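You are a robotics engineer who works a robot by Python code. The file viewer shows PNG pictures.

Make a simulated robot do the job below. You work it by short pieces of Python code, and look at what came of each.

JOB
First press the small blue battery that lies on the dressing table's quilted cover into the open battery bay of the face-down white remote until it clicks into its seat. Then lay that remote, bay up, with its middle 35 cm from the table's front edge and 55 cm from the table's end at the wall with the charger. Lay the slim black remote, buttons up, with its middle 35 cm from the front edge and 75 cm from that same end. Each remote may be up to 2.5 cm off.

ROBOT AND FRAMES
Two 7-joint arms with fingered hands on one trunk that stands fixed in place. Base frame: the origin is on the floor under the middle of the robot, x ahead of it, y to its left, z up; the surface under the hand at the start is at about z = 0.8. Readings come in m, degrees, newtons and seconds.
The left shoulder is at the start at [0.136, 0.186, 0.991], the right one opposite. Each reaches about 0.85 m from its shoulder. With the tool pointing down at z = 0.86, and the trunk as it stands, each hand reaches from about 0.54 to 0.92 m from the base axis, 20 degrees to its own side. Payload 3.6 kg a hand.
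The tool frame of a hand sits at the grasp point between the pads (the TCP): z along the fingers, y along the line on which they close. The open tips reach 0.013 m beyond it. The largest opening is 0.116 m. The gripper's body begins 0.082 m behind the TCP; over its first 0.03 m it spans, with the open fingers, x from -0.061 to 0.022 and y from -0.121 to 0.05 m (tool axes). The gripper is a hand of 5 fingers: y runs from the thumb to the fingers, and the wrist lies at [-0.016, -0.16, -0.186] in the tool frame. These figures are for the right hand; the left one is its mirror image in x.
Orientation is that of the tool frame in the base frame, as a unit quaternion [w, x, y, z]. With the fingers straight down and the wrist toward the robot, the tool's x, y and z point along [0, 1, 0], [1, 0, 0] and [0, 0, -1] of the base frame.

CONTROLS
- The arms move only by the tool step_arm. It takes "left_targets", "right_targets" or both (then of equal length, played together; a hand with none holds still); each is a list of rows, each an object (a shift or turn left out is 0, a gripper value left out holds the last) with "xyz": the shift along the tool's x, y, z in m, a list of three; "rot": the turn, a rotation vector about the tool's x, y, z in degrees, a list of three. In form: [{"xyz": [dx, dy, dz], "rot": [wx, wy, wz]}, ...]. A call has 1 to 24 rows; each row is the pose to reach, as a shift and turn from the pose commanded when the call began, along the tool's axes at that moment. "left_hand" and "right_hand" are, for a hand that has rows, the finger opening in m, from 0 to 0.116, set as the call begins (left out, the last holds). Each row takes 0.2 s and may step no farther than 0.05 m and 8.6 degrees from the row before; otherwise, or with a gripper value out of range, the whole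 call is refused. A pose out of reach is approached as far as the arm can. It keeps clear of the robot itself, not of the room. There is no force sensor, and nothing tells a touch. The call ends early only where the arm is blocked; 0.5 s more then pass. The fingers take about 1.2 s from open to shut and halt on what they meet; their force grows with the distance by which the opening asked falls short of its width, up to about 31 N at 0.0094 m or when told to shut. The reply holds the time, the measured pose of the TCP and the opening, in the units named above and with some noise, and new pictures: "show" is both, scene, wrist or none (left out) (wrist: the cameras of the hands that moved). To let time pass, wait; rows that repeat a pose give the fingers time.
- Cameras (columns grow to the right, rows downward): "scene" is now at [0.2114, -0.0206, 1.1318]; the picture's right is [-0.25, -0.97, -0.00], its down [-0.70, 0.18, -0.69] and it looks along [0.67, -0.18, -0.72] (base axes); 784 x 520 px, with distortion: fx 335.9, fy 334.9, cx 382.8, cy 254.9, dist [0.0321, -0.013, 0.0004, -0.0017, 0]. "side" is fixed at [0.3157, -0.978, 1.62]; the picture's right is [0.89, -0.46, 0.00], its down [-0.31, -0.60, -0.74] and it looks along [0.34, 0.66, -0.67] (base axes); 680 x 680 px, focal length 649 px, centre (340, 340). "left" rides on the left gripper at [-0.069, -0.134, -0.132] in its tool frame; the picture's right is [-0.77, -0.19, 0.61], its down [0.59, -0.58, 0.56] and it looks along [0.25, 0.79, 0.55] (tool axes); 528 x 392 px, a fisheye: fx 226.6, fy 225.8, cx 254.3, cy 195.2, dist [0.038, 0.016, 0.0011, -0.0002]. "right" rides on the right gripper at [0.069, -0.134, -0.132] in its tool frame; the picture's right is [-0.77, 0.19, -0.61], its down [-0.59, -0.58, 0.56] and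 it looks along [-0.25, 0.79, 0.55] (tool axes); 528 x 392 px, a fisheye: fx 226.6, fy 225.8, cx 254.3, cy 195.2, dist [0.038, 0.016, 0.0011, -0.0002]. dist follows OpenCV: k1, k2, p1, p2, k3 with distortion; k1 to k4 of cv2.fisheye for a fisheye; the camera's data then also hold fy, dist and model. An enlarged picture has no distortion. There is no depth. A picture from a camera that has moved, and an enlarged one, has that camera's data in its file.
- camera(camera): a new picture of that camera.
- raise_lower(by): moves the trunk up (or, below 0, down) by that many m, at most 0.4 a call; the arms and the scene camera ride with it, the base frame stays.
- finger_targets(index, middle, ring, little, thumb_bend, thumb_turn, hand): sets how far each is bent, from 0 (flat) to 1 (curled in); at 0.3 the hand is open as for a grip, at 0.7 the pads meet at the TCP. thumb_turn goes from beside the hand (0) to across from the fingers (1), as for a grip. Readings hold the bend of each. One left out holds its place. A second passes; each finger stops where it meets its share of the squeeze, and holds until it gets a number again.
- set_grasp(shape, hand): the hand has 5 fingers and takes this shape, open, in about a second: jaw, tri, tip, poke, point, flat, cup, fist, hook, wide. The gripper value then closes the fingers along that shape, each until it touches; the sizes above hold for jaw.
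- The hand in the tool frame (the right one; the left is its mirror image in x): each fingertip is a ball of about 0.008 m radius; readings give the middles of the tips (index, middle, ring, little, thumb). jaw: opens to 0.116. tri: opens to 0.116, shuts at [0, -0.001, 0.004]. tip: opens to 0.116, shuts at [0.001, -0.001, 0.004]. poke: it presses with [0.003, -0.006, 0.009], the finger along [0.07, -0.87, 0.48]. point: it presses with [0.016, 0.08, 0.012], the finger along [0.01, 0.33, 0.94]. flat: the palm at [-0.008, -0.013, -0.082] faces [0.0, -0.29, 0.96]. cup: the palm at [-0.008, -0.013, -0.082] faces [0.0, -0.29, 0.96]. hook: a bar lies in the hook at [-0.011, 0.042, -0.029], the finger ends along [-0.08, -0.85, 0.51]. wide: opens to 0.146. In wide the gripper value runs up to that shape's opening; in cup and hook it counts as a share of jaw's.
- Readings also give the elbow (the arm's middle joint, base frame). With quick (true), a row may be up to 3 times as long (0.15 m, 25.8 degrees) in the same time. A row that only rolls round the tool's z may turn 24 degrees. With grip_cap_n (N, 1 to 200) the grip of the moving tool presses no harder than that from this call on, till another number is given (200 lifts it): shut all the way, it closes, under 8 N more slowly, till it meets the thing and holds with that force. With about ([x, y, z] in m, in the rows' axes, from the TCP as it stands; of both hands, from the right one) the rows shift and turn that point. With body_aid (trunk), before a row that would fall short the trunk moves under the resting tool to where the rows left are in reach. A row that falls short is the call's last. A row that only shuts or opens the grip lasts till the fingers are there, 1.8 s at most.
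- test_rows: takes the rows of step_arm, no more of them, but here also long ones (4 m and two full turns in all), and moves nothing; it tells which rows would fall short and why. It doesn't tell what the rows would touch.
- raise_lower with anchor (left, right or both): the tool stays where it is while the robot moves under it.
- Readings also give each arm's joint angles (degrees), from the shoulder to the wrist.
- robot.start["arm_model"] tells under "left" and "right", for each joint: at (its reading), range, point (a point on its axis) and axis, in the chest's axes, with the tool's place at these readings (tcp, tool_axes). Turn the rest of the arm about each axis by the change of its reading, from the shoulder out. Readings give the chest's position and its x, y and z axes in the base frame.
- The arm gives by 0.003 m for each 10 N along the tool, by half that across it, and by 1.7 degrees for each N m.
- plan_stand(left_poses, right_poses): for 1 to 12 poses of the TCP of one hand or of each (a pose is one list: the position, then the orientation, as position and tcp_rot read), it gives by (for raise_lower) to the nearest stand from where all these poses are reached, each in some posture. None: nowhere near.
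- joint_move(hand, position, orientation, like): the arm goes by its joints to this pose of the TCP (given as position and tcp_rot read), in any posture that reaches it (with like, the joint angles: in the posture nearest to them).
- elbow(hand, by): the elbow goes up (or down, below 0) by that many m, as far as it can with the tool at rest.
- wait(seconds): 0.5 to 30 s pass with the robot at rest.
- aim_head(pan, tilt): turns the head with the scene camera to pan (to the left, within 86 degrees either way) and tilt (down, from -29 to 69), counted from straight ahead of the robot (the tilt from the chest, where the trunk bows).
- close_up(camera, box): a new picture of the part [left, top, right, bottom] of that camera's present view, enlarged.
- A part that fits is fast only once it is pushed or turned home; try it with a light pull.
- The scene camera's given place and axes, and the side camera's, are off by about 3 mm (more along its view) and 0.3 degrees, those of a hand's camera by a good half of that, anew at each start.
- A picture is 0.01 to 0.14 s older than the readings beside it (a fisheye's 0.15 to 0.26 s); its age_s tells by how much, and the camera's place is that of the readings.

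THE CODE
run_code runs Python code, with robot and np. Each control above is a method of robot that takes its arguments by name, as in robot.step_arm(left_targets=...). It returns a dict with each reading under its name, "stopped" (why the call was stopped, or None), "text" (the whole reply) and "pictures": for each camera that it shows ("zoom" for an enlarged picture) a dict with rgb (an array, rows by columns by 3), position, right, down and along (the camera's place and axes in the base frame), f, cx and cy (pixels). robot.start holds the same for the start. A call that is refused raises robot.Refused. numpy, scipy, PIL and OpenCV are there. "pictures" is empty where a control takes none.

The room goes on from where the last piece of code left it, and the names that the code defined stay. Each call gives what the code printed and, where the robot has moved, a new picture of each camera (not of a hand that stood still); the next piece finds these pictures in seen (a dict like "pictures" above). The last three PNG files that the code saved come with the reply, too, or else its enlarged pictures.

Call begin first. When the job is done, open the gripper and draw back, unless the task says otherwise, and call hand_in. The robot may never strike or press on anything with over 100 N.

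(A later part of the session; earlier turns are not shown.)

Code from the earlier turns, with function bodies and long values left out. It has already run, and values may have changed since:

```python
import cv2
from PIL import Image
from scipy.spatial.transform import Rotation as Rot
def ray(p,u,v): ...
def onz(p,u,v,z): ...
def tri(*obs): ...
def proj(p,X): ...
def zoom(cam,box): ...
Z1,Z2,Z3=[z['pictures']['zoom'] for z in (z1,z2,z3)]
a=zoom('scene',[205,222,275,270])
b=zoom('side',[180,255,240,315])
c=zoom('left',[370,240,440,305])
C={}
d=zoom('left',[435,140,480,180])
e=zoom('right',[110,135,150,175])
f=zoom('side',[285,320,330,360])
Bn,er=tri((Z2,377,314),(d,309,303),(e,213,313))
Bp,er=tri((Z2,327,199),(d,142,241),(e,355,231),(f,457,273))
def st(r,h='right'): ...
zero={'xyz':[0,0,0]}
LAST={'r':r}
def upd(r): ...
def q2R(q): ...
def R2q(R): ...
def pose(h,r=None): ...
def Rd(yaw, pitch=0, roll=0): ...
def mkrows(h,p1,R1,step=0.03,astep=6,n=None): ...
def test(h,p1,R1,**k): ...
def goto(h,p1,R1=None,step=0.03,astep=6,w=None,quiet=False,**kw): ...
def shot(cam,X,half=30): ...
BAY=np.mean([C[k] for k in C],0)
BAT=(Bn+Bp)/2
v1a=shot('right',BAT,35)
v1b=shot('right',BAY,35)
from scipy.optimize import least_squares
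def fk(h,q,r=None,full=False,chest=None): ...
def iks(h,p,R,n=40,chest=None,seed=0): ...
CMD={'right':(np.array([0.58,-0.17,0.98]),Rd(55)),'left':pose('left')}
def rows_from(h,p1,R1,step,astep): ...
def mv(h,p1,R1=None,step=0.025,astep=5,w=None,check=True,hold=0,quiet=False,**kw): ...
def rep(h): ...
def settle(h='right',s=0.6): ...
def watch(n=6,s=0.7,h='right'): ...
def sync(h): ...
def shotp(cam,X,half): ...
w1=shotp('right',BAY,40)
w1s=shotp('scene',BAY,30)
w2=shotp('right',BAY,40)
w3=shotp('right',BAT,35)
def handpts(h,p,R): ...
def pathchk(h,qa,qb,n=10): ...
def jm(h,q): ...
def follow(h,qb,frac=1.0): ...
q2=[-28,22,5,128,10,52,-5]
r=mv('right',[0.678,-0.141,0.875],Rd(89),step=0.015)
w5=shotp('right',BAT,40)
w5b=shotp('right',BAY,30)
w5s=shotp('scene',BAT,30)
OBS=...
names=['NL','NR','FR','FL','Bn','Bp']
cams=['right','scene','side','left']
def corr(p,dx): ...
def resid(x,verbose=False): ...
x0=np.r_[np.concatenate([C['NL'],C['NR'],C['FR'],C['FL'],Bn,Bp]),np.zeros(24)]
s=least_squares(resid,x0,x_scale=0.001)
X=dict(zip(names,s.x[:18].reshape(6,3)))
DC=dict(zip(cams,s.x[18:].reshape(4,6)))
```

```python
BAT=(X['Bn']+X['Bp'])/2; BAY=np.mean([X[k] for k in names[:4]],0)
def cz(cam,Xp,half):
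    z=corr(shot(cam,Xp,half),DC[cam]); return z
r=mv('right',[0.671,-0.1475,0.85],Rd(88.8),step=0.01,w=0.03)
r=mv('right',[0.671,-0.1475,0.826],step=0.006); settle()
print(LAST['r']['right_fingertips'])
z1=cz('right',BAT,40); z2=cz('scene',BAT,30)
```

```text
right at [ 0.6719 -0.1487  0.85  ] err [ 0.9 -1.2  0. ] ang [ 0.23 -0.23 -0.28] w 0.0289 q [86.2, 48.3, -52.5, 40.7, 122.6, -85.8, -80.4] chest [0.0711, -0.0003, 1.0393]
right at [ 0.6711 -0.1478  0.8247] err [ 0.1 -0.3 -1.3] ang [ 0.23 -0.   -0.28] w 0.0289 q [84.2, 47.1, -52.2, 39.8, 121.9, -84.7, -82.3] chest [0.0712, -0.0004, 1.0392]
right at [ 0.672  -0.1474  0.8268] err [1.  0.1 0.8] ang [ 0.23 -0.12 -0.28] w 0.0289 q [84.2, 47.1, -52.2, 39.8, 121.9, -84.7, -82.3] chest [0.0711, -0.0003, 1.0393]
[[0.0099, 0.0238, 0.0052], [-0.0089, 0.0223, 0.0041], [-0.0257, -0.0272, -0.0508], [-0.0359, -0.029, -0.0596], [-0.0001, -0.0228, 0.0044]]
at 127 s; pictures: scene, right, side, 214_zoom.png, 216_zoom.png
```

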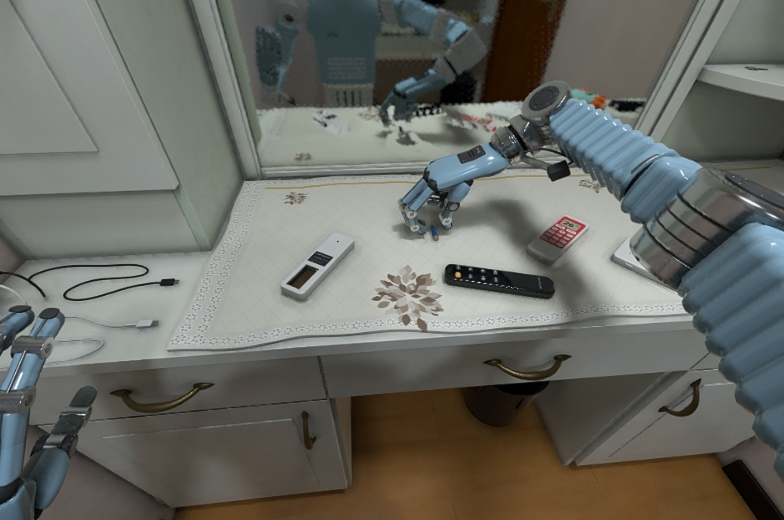

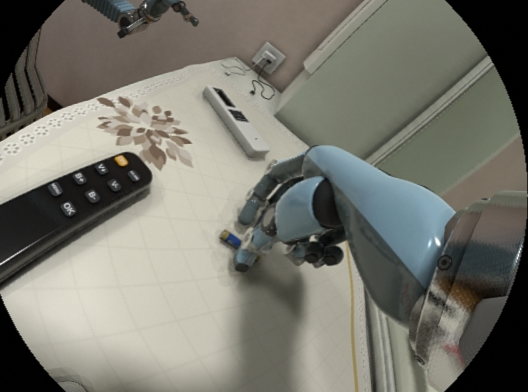

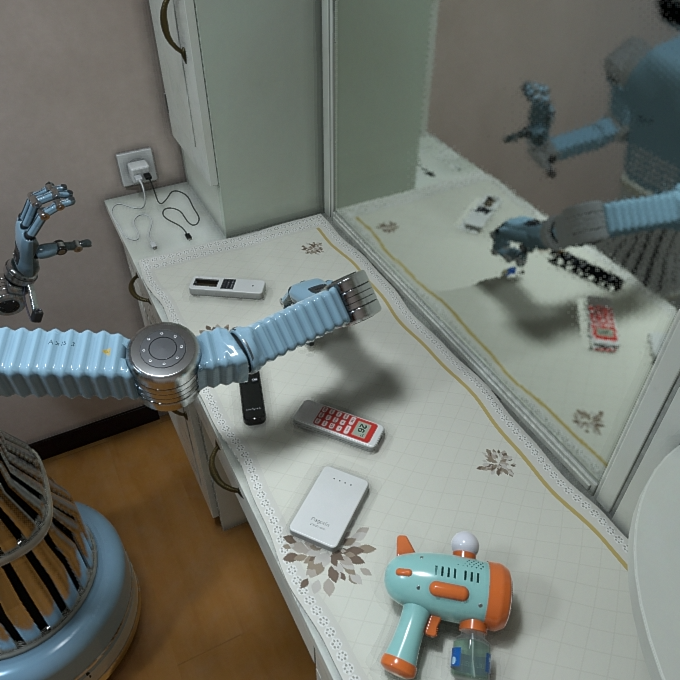

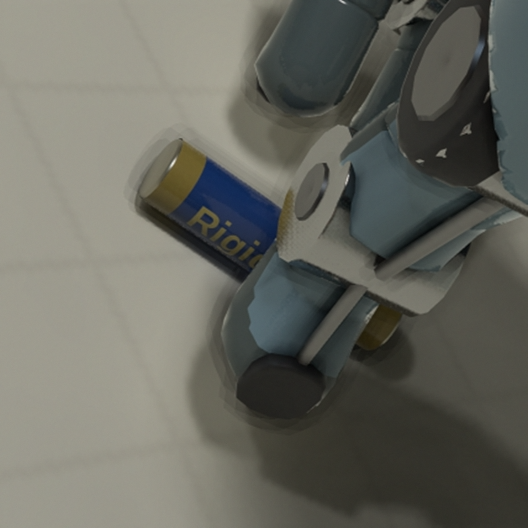

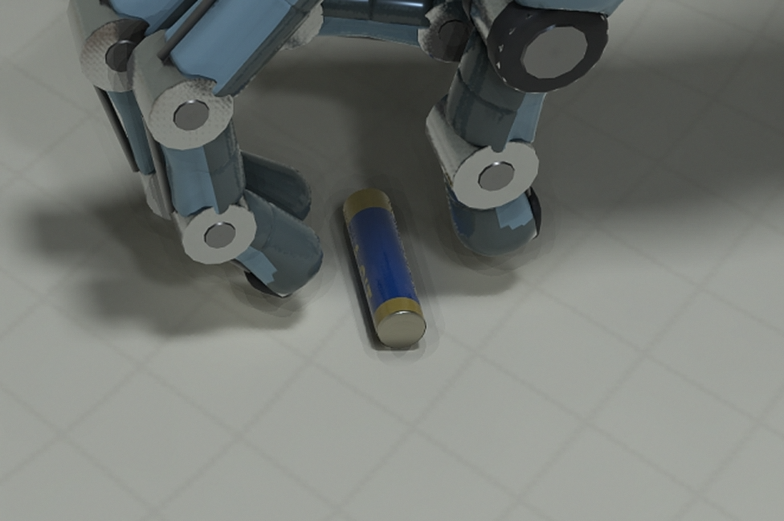

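```python
def gray(z): return cv2.cvtColor(np.ascontiguousarray(z['rgb']),cv2.COLOR_RGB2GRAY).astype(np.float32)
def track(g0,g1,box,m=60):
    x0,y0,x1,y1=box; t=g0[y0:y1,x0:x1]; X0,Y0=max(0,x0-m),max(0,y0-m)
    R_=cv2.matchTemplate(g1[Y0:y1+m,X0:x1+m],t,cv2.TM_CCOEFF_NORMED); _,sc,_,(u,v)=cv2.minMaxLoc(R_)
    du=dv=0
    if 0<u<R_.shape[1]-1: du=0.5*(R_[v,u-1]-R_[v,u+1])/(R_[v,u-1]-2*R_[v,u]+R_[v,u+1])
    if 0<v<R_.shape[0]-1: dv=0.5*(R_[v-1,u]-R_[v+1,u])/(R_[v-1,u]-2*R_[v,u]+R_[v+1,u])
    return np.round([X0+u+du-x0,Y0+v+dv-y0,sc],2)
sb=[404,203,464,263]
g0=gray(zoom('scene',sb))
for zz in (0.8235,0.822,0.8205,0.819,0.8175):
    r=mv('right',[0.671,-0.1475,zz],quiet=True,hold=1); g1=gray(zoom('scene',sb))
    print(zz,r['right_position'],[t[2] for t in r['right_fingertips']],'idx',track(g0,g1,(180,200,260,270)),'thumb',track(g0,g1,(455,140,540,215)),'bat',track(g0,g1,(365,290,430,350)))
z2=zoom('scene',sb)
```

```text
0.8235 [0.6709, -0.1459, 0.8244] [0.0052, 0.0041, -0.0508, -0.0596, 0.0044] idx [-5.45  7.81  0.97] thumb [-6.17  7.97  0.99] bat [ 0.14 -0.07  1.  ]
0.822 [0.6709, -0.1459, 0.8207] [0.0052, 0.0041, -0.0508, -0.0596, 0.0044] idx [-5.85 16.64  0.97] thumb [-6.98 16.81  0.99] bat [-0.01 -0.02  1.  ]
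0.8205 [0.6702, -0.1485, 0.8203] [0.0052, 0.0041, -0.0508, -0.0596, 0.0044] idx [-2.   20.49  0.96] thumb [-3.66 20.64  0.97] bat [-0.04 -0.02  1.  ]
0.819 [0.6706, -0.1472, 0.8207] [0.0052, 0.0041, -0.0508, -0.0596, 0.0044] idx [-4.91 28.13  0.96] thumb [-6.84 28.45  0.97] bat [-0.03  0.01  1.  ]
0.8175 [0.6708, -0.146, 0.8174] [0.0052, 0.0041, -0.0508, -0.0596, 0.0044] idx [-6.46 35.89  0.95] thumb [-8.74 36.18  0.96] bat [-0.46  0.19  0.99]
at 130 s; pictures: scene, right, side, 230_zoom.png, 233_zoom.png, 234_zoom.png
```

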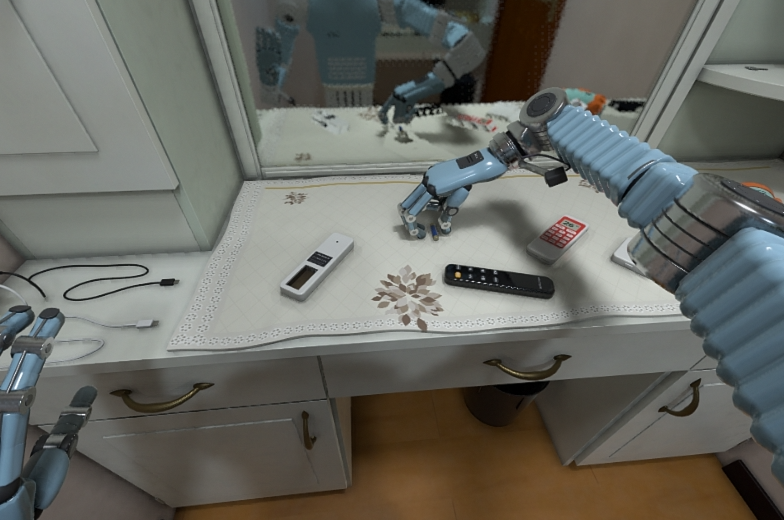

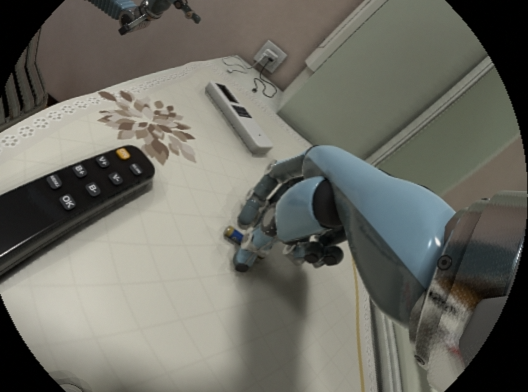

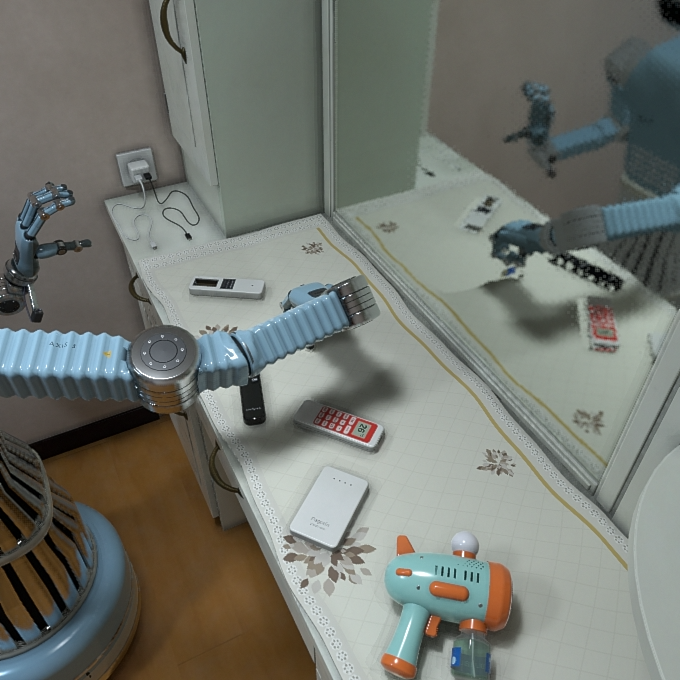

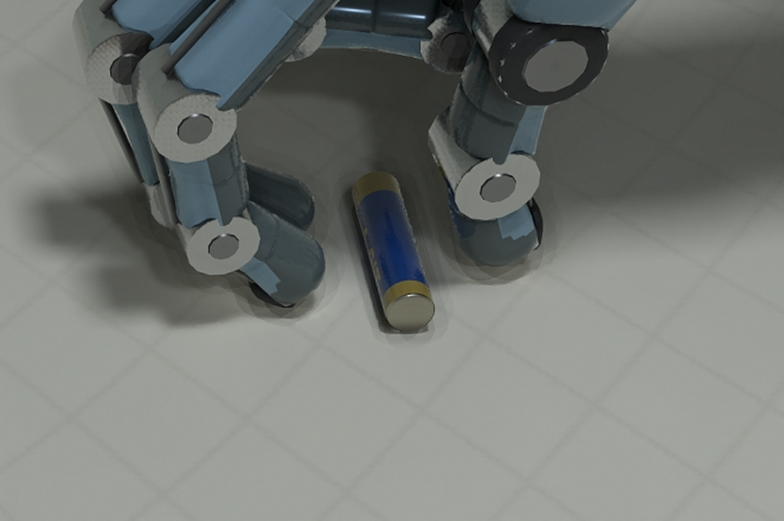

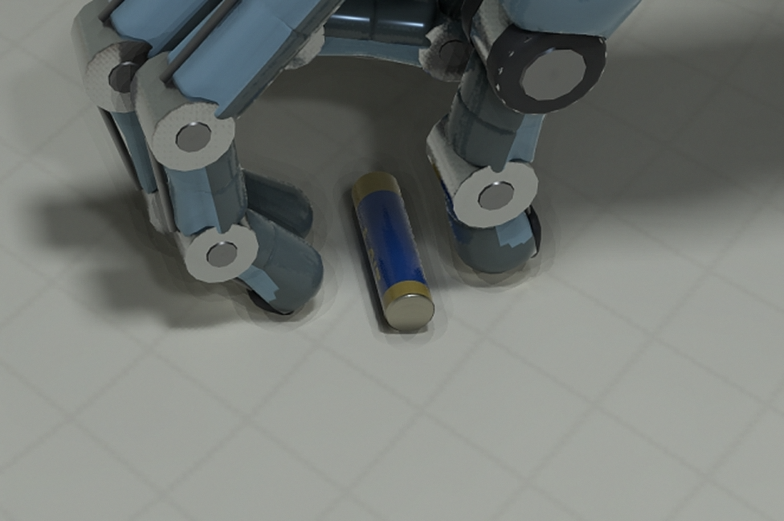

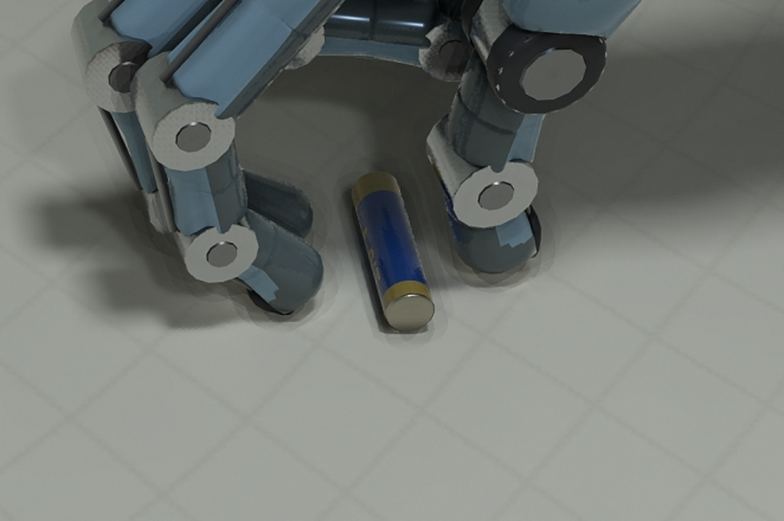

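```python
prev=36.0
for zz in (0.8165,0.8155,0.8145,0.8135):
    r=mv('right',[0.671,-0.1475,zz],quiet=True,hold=1); g1=gray(zoom('scene',sb))
    ti=track(g0,g1,(180,200,260,270),70); tt=track(g0,g1,(455,140,540,215),70)
    print(zz,r['right_position'],[t[2] for t in r['right_fingertips']],'idx',ti,'thumb',tt,'bat',track(g0,g1,(365,290,430,350)))
    exp=(0.826-zz)*4200
    if exp-min(ti[1],tt[1])>5: break
```

```text
0.8165 [0.6694, -0.1475, 0.8173] [0.0032, 0.0041, -0.0508, -0.0596, 0.0044] idx [-3.96 38.1   0.96] thumb [-5.9  38.71  0.96] bat [1.09 0.16 0.99]
0.8155 [0.6694, -0.1473, 0.8168] [0.0042, 0.0041, -0.0508, -0.0596, 0.0044] idx [-4.37 39.78  0.95] thumb [-7.6  40.2   0.95] bat [0.98 0.18 0.99]
0.8145 [0.6719, -0.1477, 0.8155] [0.0042, 0.0056, -0.0508, -0.0596, 0.0044] idx [-0.71 39.29  0.95] thumb [-2.47 40.6   0.94] bat [ 7.68 -0.07  0.99]
at 132 s; pictures: scene, side, 238_zoom.png, 241_zoom.png, 244_zoom.png
```

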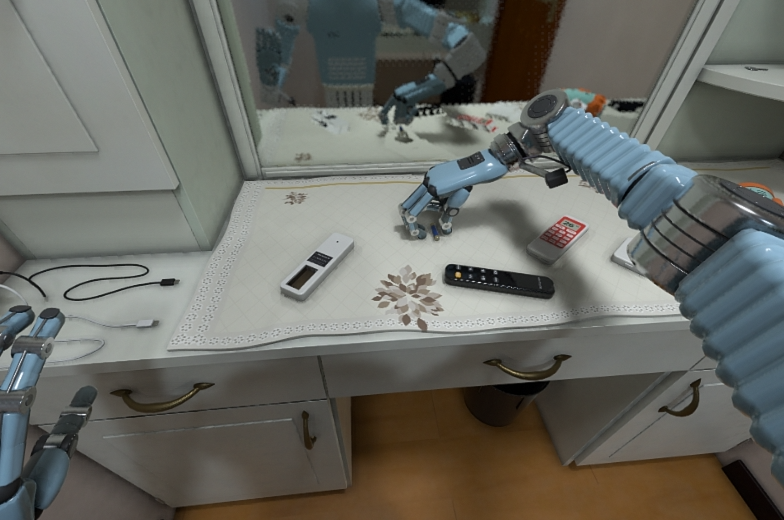

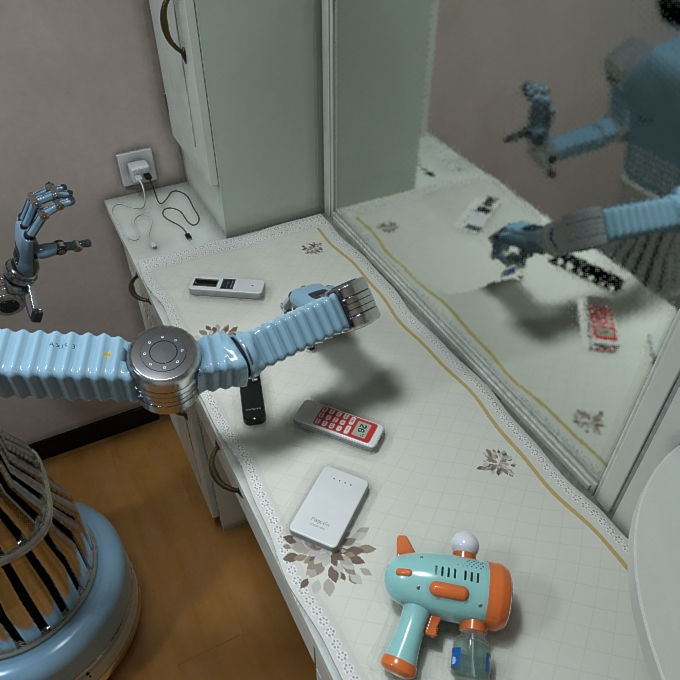

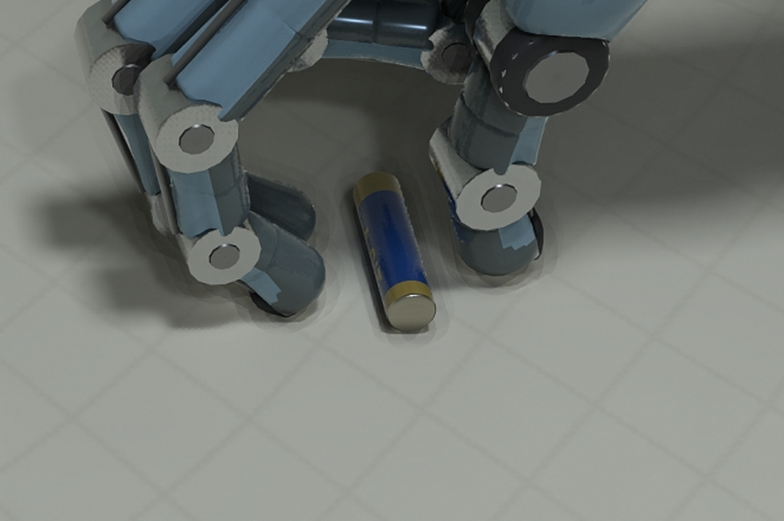

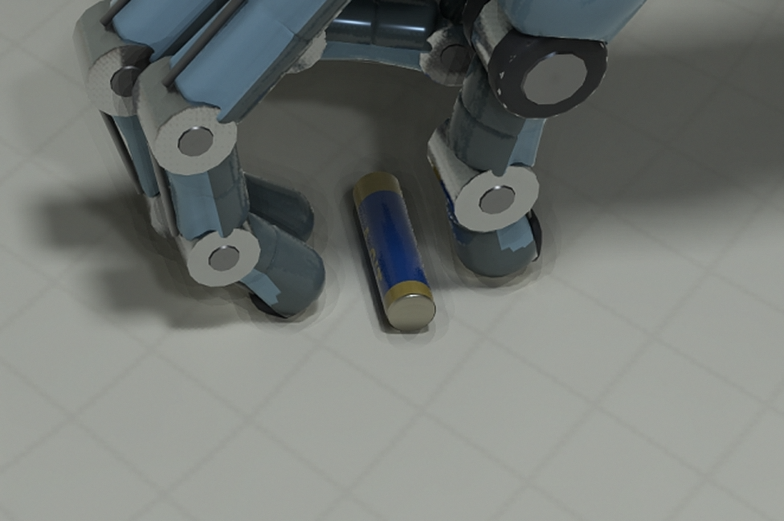

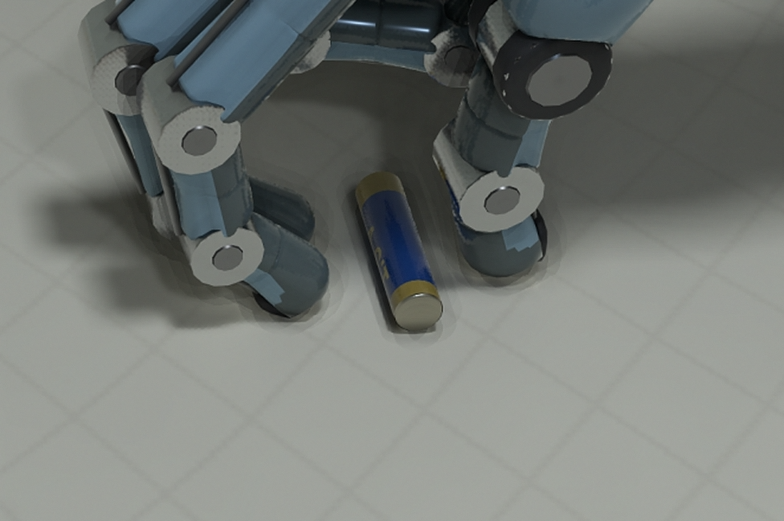

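```python
r=mv('right',[0.671,-0.148,0.8174],hold=1)
r=upd(robot.step_arm(right_targets=[zero]*3,right_hand=0.018)); print(r['right_width'])
z2=zoom('scene',sb)
r=upd(robot.step_arm(right_targets=[zero]*6,right_hand=0.0,grip_cap_n=6)); st(r)
z2=zoom('scene',sb); z1=cz('right',BAT,35)
```

```text
right at [ 0.6714 -0.1491  0.8166] err [ 0.4 -1.1 -0.8] ang [-0.   -0.11  0.18] w 0.022 q [83.3, 46.6, -51.7, 39.4, 121.5, -84.1, -82.9] chest [0.0711, -0.0002, 1.0392]
0.0089
t 137.7 stopped None
  position [0.6714, -0.1493, 0.8164]
  tcp_rot [0.001, 0.012, 1.0, -0.001]
  width 0.0077
  shape tri
  bend [0.68, 0.69, 1.0, 1.0, 0.66, 1.0]
  fingertips [[0.0099, 0.0101, 0.0039], [-0.0097, 0.0102, 0.0047], [-0.026, -0.0252, -0.065], [-0.0381, -0.0276, -0.071], [0.0005, -0.0133, 0.003]]
  joint angles [83.3, 46.7, -51.7, 39.4, 121.5, -84.1, -82.9]
  elbow [0.3946, -0.3165, 1.0071]
at 138 s; pictures: scene, right, side, 249_zoom.png, 251_zoom.png, 253_zoom.png
```

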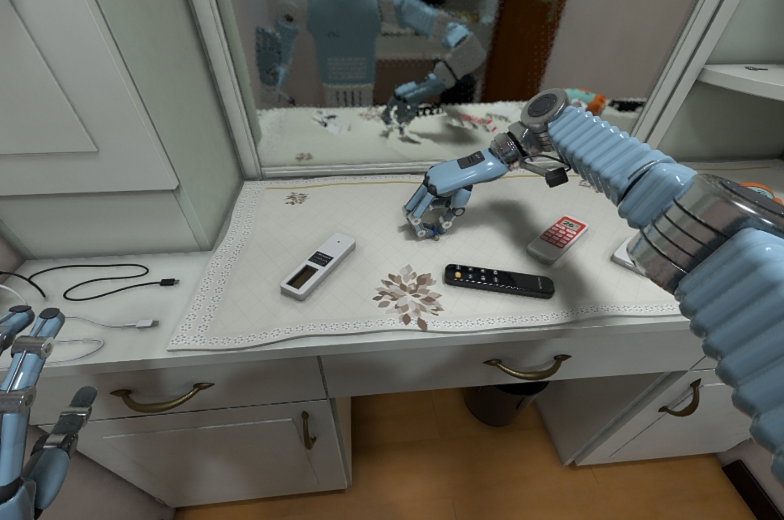

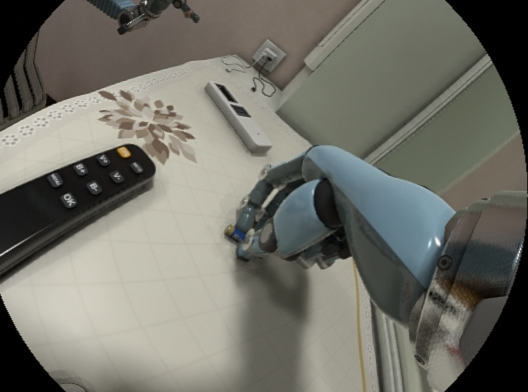

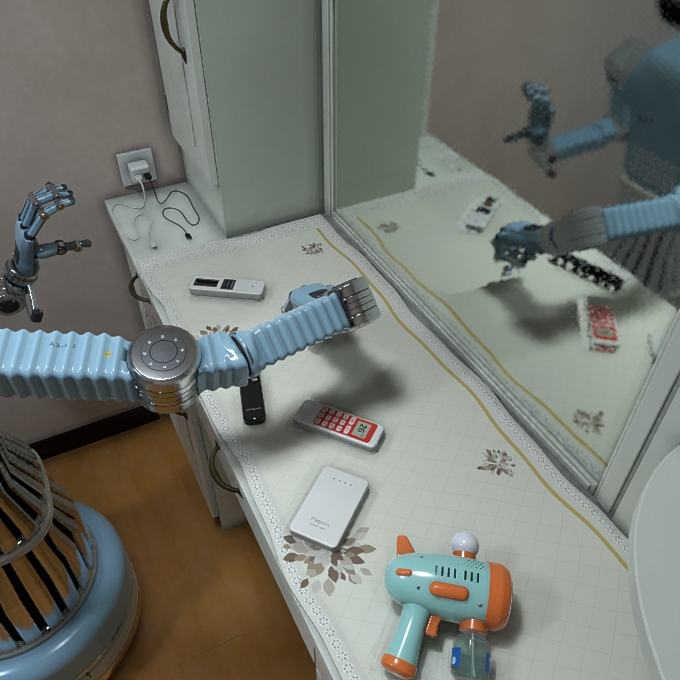

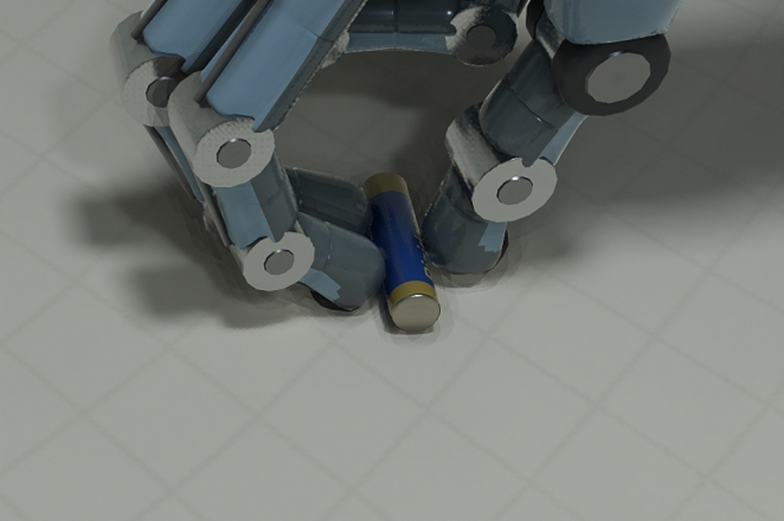

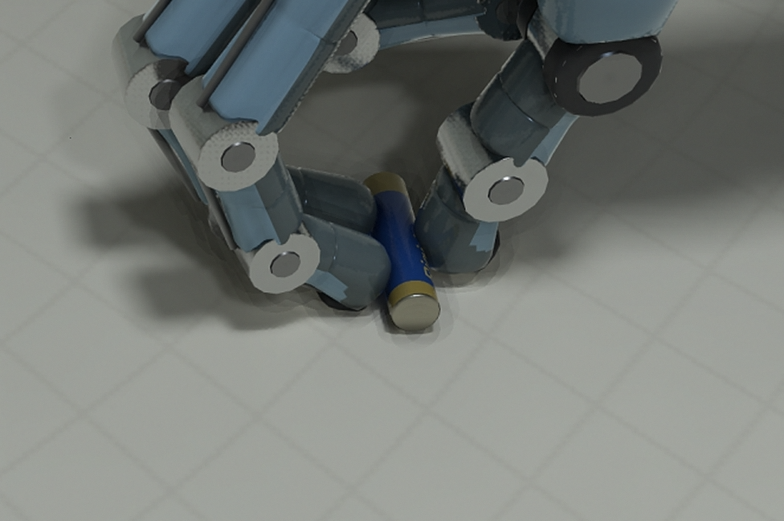

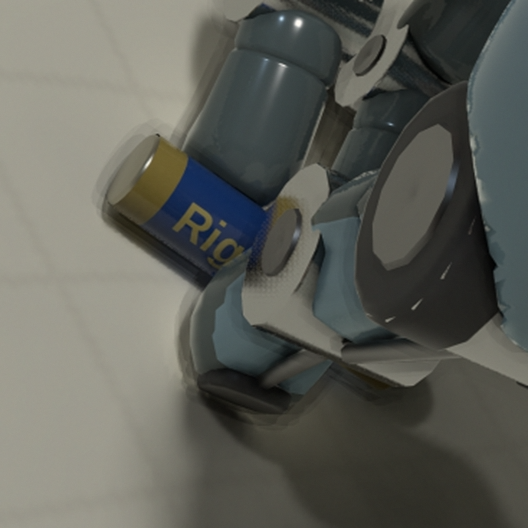

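```python
rb=[218,205,288,275]
g_before=zoom('right',rb)
r=mv('right',[0.671,-0.148,0.83],step=0.003,hold=3); st(r)
z2=zoom('scene',sb); z1=zoom('right',rb)
```

```text
right at [ 0.6707 -0.1489  0.829 ] err [-0.3 -0.9 -1. ] ang [ 0.11 -0.    0.18] w 0.0077 q [83.9, 47.5, -51.2, 40.7, 121.4, -84.7, -81.4] chest [0.0711, -0.0003, 1.0393]
t 139.4 stopped None
  position [0.6707, -0.1489, 0.829]
  tcp_rot [0.0, 0.012, 1.0, -0.001]
  width 0.0077
  shape tri
  bend [0.69, 0.69, 1.0, 1.0, 0.66, 1.0]
  fingertips [[0.0099, 0.0101, 0.0039], [-0.0097, 0.0102, 0.0047], [-0.026, -0.0252, -0.065], [-0.0381, -0.0276, -0.071], [0.0005, -0.0133, 0.003]]
  joint angles [83.9, 47.5, -51.2, 40.7, 121.4, -84.7, -81.4]
  elbow [0.3921, -0.3222, 1.0101]
at 139 s; pictures: scene, right, side, 255_zoom.png, 258_zoom.png, 259_zoom.png
```

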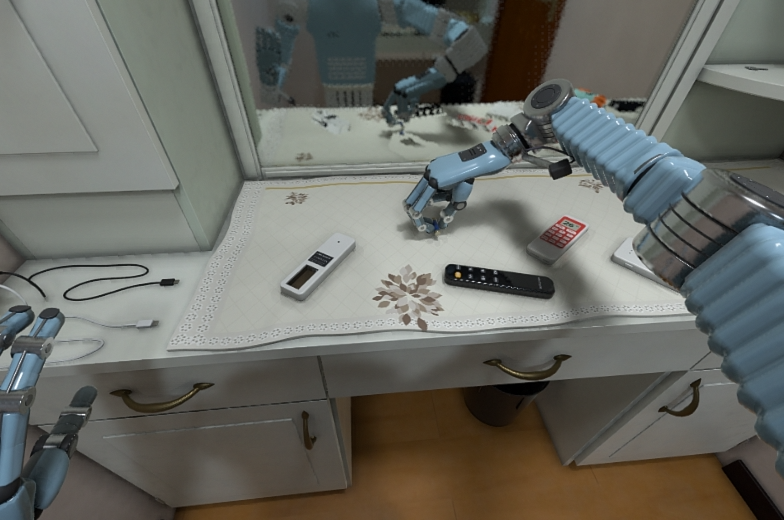

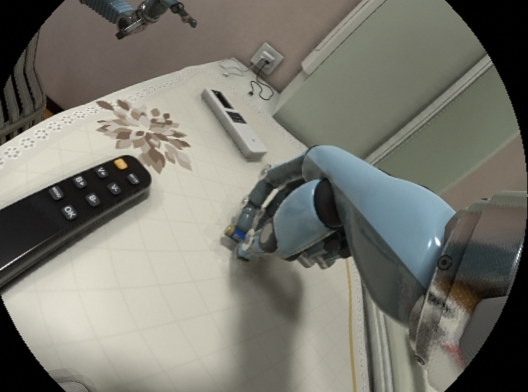

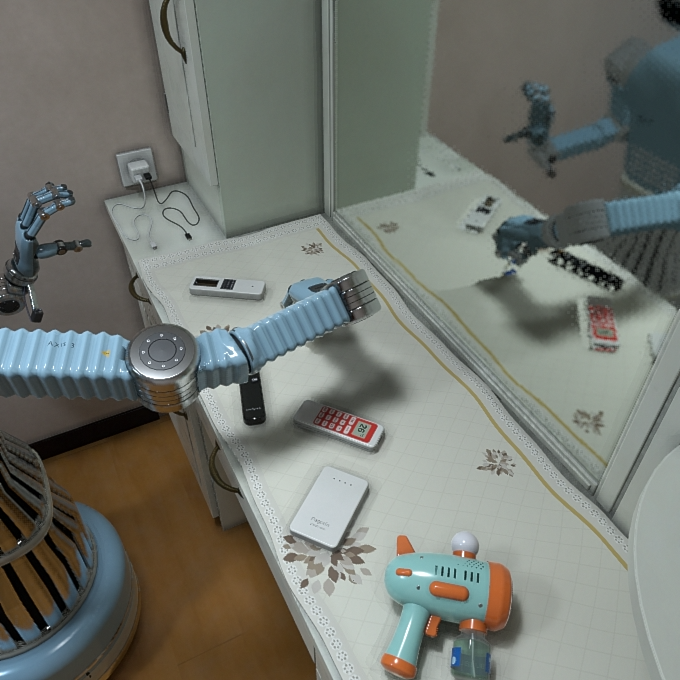

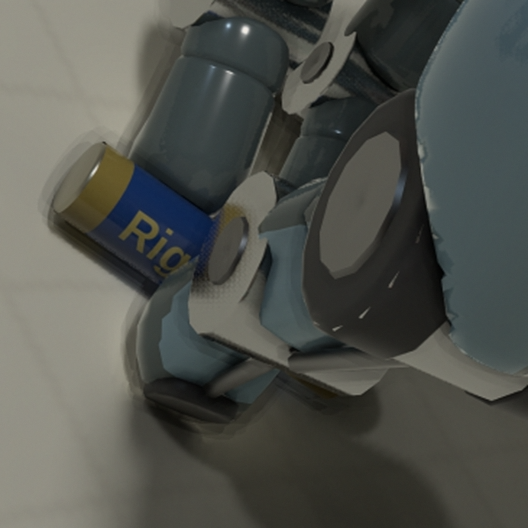

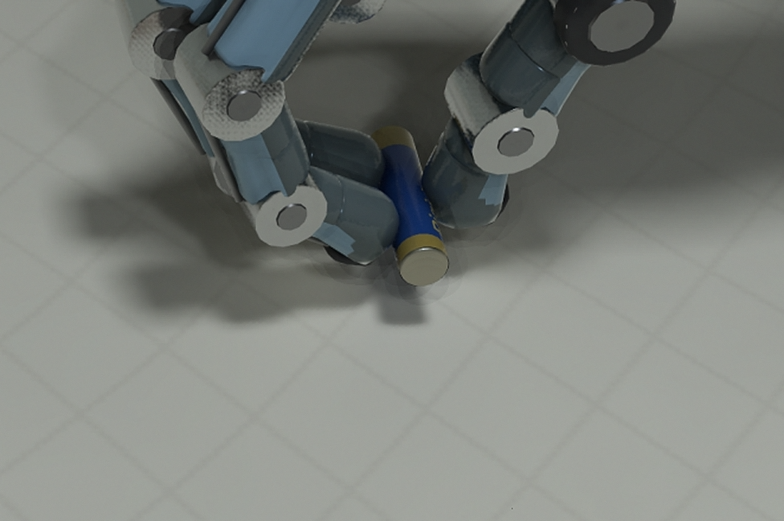

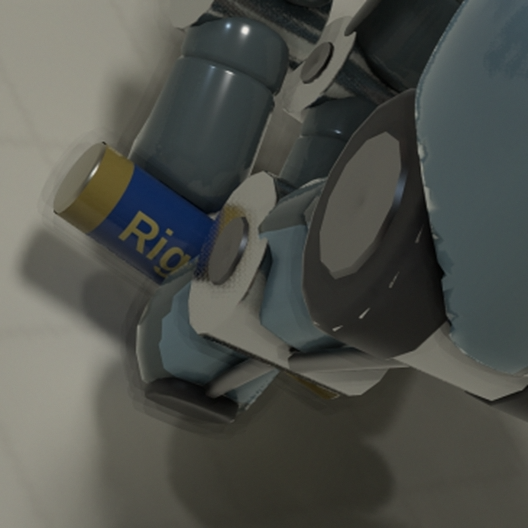

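```python
r=mv('right',[0.665,-0.14,0.875],step=0.01)
SL=0.74*(X['NL']+X['FL'])/2+0.26*(X['NR']+X['FR'])/2; print(SL)
r=mv('right',[SL[0],SL[1],0.875],Rd(57.1),step=0.012,astep=3); settle()
r=mv('right',[SL[0],SL[1],0.85],step=0.006,hold=2); watch(2)
zs=cz('scene',BAY,30); zr=corr(zoom('right',[195,195,285,285]),DC['right']); zd=cz('side',BAY,40)
```

```text
right at [ 0.6651 -0.1404  0.8753] err [ 0.1 -0.4  0.3] ang [ 0.11 -0.12  0.18] w 0.0077 q [87.1, 50.8, -52.2, 46.3, 123.2, -85.1, -75.6] chest [0.0713, -0.0003, 1.0389]
[0.5616 0.0852 0.8261]
right at [0.5613 0.0864 0.8731] err [-0.3  1.2 -1.9] ang [ 0.08 -0.14  0.09] w 0.0077 q [94.3, 53.1, -69.9, 109.4, 71.6, -45.8, 27.9] chest [0.071, -0.0007, 1.038]
right at [0.5618 0.0868 0.8734] err [ 0.2  1.6 -1.6] ang [-0.   -0.   -0.02] w 0.0077 q [94.3, 53.0, -69.8, 109.3, 71.8, -45.7, 27.7] chest [0.071, -0.0006, 1.038]
right at [0.5633 0.0845 0.8508] err [ 1.7 -0.7  0.8] ang [-0.   -0.   -0.02] w 0.0077 q [92.3, 52.3, -71.9, 109.0, 68.5, -43.4, 28.6] chest [0.0708, -0.0004, 1.0383]
148.2 err [ 1.6 -0.6  0.9] chest [0.0708, -0.0004, 1.0383] pitch 13.6 qL [-28.3, 20.9, 6.4, 129.0, 9.0, 53.7, -3.5] qR [92.3, 52.3, -71.9, 109.0, 68.5, -43.4, 28.6]
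148.9 err [ 1.6 -0.6  0.9] chest [0.0708, -0.0004, 1.0383] pitch 13.6 qL [-28.3, 20.9, 6.4, 129.0, 9.0, 53.7, -3.5] qR [92.3, 52.3, -71.9, 109.0, 68.5, -43.4, 28.6]
at 149 s; pictures: scene, right, side, 271_zoom.png, 272_zoom.png, 274_zoom.png
```

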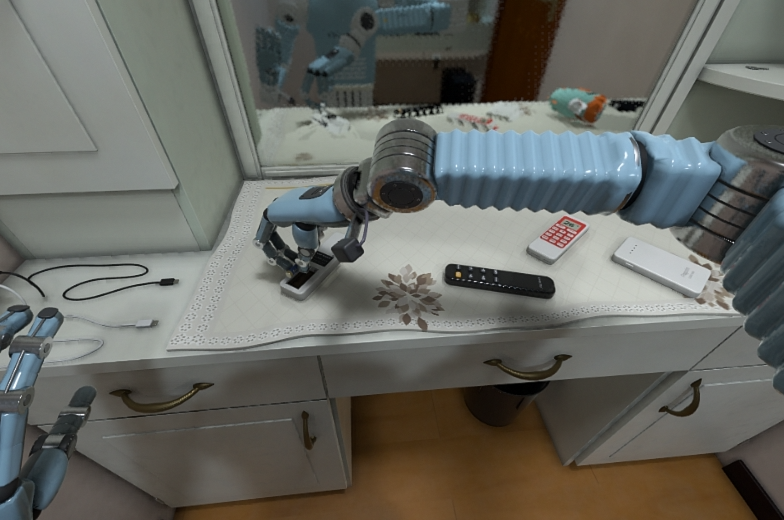

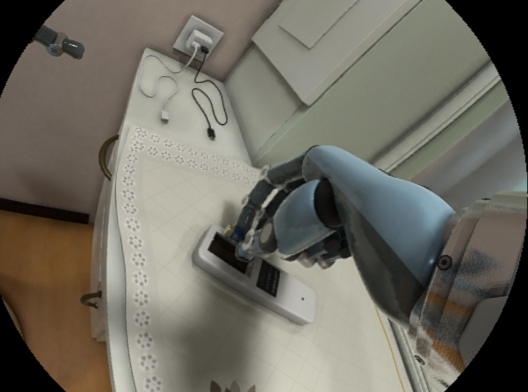

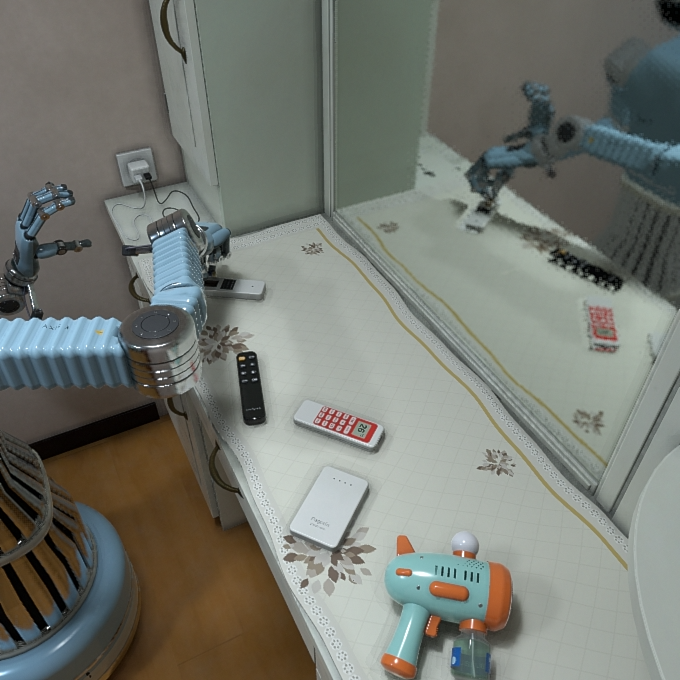

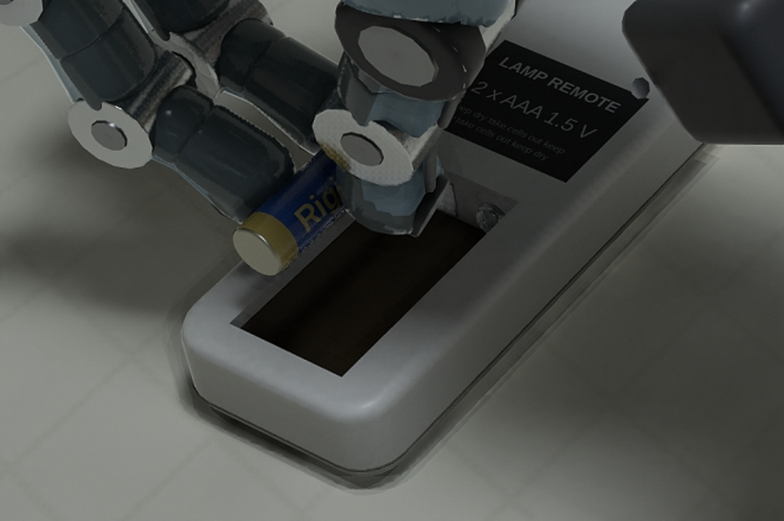

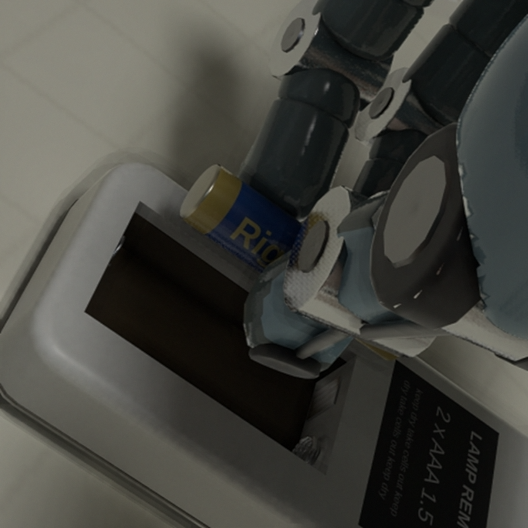

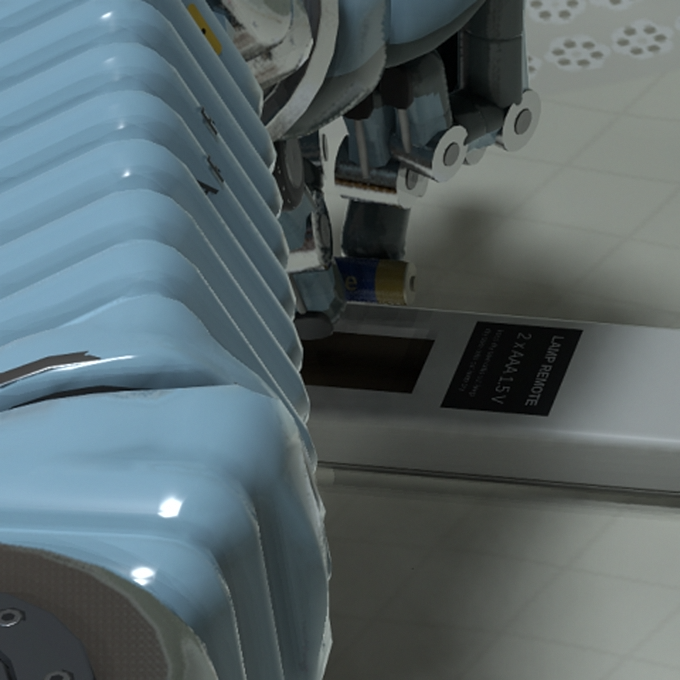

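```python
ex=(X['FL']+X['FR']-X['NL']-X['NR']); ex[2]=0; ex/=np.linalg.norm(ex); ez=np.array([0,0,1.]); ey=np.cross(ez,ex); RB=np.stack([ex,ey,ez],1)
def inbay(P): return np.round((np.array(P)-BAY)@RB*1000,1)
print({k:inbay(X[k]) for k in names[:4]})
def align(p,o):
    es=[]
    for k,uv in o.items():
        o_,d_=ray(p,*uv); v=X[k]-o_; es.append(v-d_*(v@d_))
    q=dict(p); q['position']=p['position']+np.mean(es,0); print('  shift',np.round(np.array(es)*1000,1).tolist()); return q
zs_=align(zs,{'NL':(229,322),'NR':(342,376)}); zr_=align(zr,{'NL':(140,201),'NR':(84,311)}); zd_=align(zd,{'FL':(438,339),'FR':(412,393)})
P,e_=tri((zs_,256,251),(zr_,199,191)); print('neg',inbay(P),e_)
for zz in (0.842,0.8435,0.845):
    print(zz,inbay(onz(zs_,256,251,zz)),inbay(onz(zr_,199,191,zz)),'pos',inbay(onz(zd_,410,283,zz)))
print('tcp',inbay(pose('right')[0]))
```

```text
{'NL': array([-24.5,  12.4,   0.1]), 'NR': array([-24.4, -12.4,   0.3]), 'FR': array([ 24.5, -12.3,  -0. ]), 'FL': array([24.5, 12.3, -0.4])}
  shift [[-0.2, -0.6, -0.4], [0.4, -1.0, 0.1]]
  shift [[-0.1, -0.0, -0.1], [0.7, -0.6, 0.1]]
  shift [[0.6, 1.3, 2.0], [0.4, 0.3, 0.5]]
neg [-21.    4.9  18.3] [0.0001, 0.0001]
0.842 [-19.1   7.1  15.8] [-20.2   7.1  15.8] pos [20.2 10.8 15.8]
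0.8435 [-20.2   5.9  17.3] [-20.7   5.7  17.3] pos [20.9  8.9 17.3]
0.845 [-21.2   4.7  18.8] [-21.2   4.3  18.8] pos [21.6  6.9 18.8]
tcp [ 1.6  6.3 24.7]
at 149 s; pictures: none, as the robot has not moved
```

```python
def frombay(v): return BAY+RB@(np.array(v,float)/1000)
def overlay(p,segs,name,gamma=0.7):
    im=(255*(p['rgb']/255.)**gamma).astype(np.uint8).copy()
    for pts,col in segs:
        uv=proj(p,np.array(pts)); cv2.polylines(im,[np.round(uv*16).astype(np.int32)],False,col,1,cv2.LINE_AA,4)
    Image.fromarray(im).save(name)
def batsegs(cx,cy,cz_,L=42.9,rad=5.2):
    t=np.linspace(0,2*np.pi,25)
    return [([frombay([cx+s*L/2,cy+rad*np.cos(a),cz_+rad*np.sin(a)]) for a in t],(0,255,0)) for s in(-1,1)]+[([frombay([cx-L/2,cy,cz_]),frombay([cx+L/2,cy,cz_])],(255,255,0))]
bayseg=[([X[k] for k in('NL','NR','FR','FL','NL')],(255,0,0))]
r=mv('right',CMD['right'][0]+0.0004*ey+[0,0,-0.010],step=0.004,hold=2)
zs=cz('scene',BAY,24); zr=corr(zoom('right',[205,200,275,270]),DC['right']); zd=cz('side',BAY,30)
overlay(zs,bayseg+batsegs(0.3,6,8.2),'o1.png'); overlay(zr,bayseg+batsegs(0.3,6,8.2),'o2.png'); overlay(zd,bayseg+batsegs(0.3,6,8.2),'o3.png')
```

```text
right at [0.5637 0.086  0.84  ] err [1.8 0.4 0. ] ang [-0.   -0.   -0.02] w 0.0077 q [91.2, 51.8, -72.2, 108.8, 66.9, -42.9, 29.0] chest [0.0708, -0.0004, 1.0383]
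at 150 s; pictures: scene, right, side, o1.png, o2.png, o3.png
```

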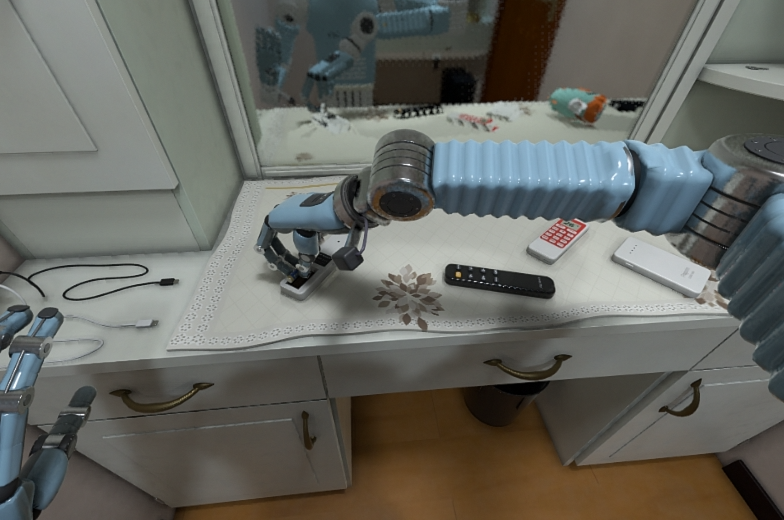

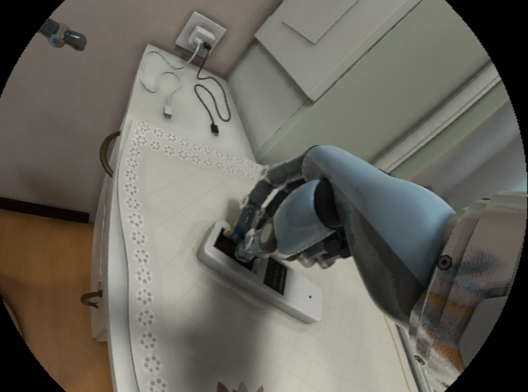

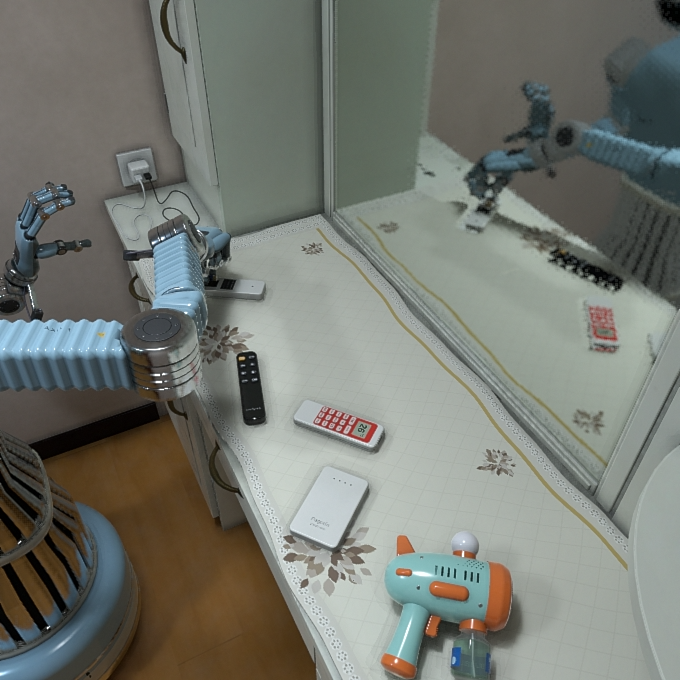

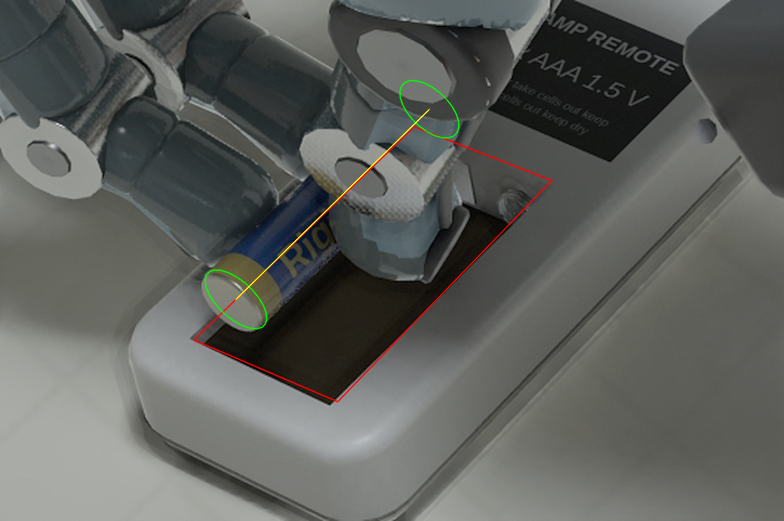

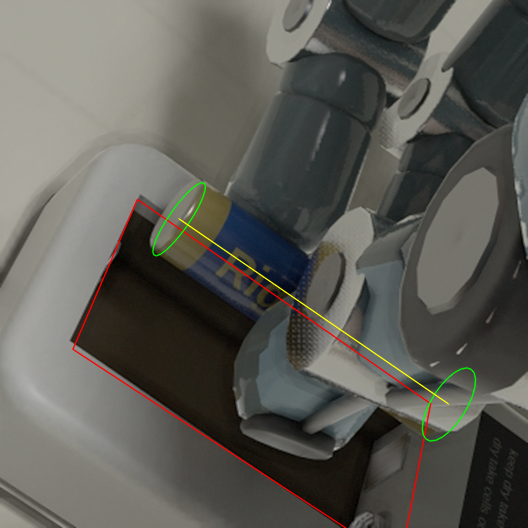

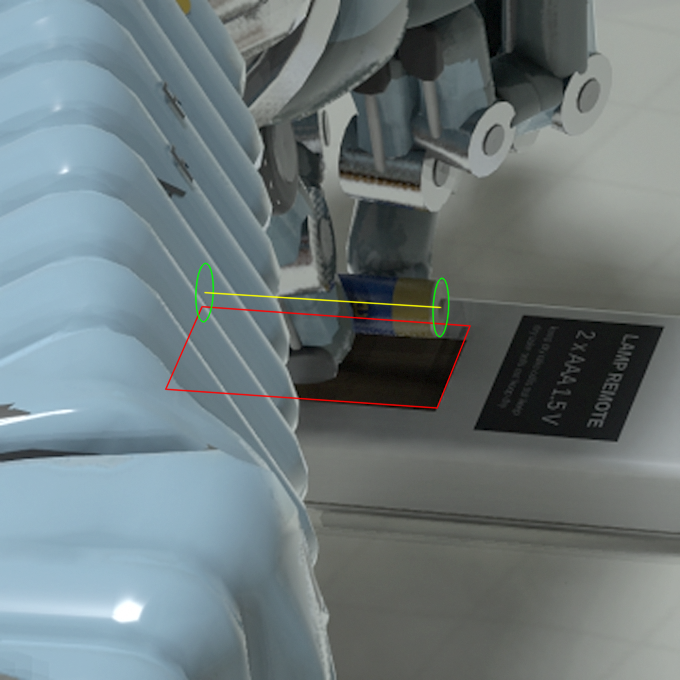

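```python
r=mv('right',CMD['right'][0]+[0,0,-0.003],step=0.002,hold=2)
sbay=[int(v) for v in np.r_[proj(robot.camera(camera='scene')['pictures']['scene'],BAY)[0]-26,proj(robot.camera(camera='scene')['pictures']['scene'],BAY)[0]+26]]
zs0=zoom('scene',sbay)
r=upd(robot.step_arm(right_targets=[zero]*4,right_hand=0.017)); print(r['right_width'],r['right_fingertips'])
zs=zoom('scene',sbay); zr=zoom('right',[205,200,275,270])
```

```text
right at [0.562  0.0857 0.8352] err [ 0.1  0.1 -1.8] ang [-0.   -0.   -0.02] w 0.0077 q [90.8, 51.7, -72.3, 109.0, 66.3, -42.7, 29.3] chest [0.0707, -0.0004, 1.0383]
0.0153 [[0.0101, 0.0156, 0.0038], [-0.0106, 0.0135, 0.004], [-0.026, -0.0252, -0.065], [-0.0381, -0.0276, -0.071], [-0.0001, -0.0171, 0.0021]]
at 153 s; pictures: scene, right, side, 288_zoom.png, 290_zoom.png, 291_zoom.png
```

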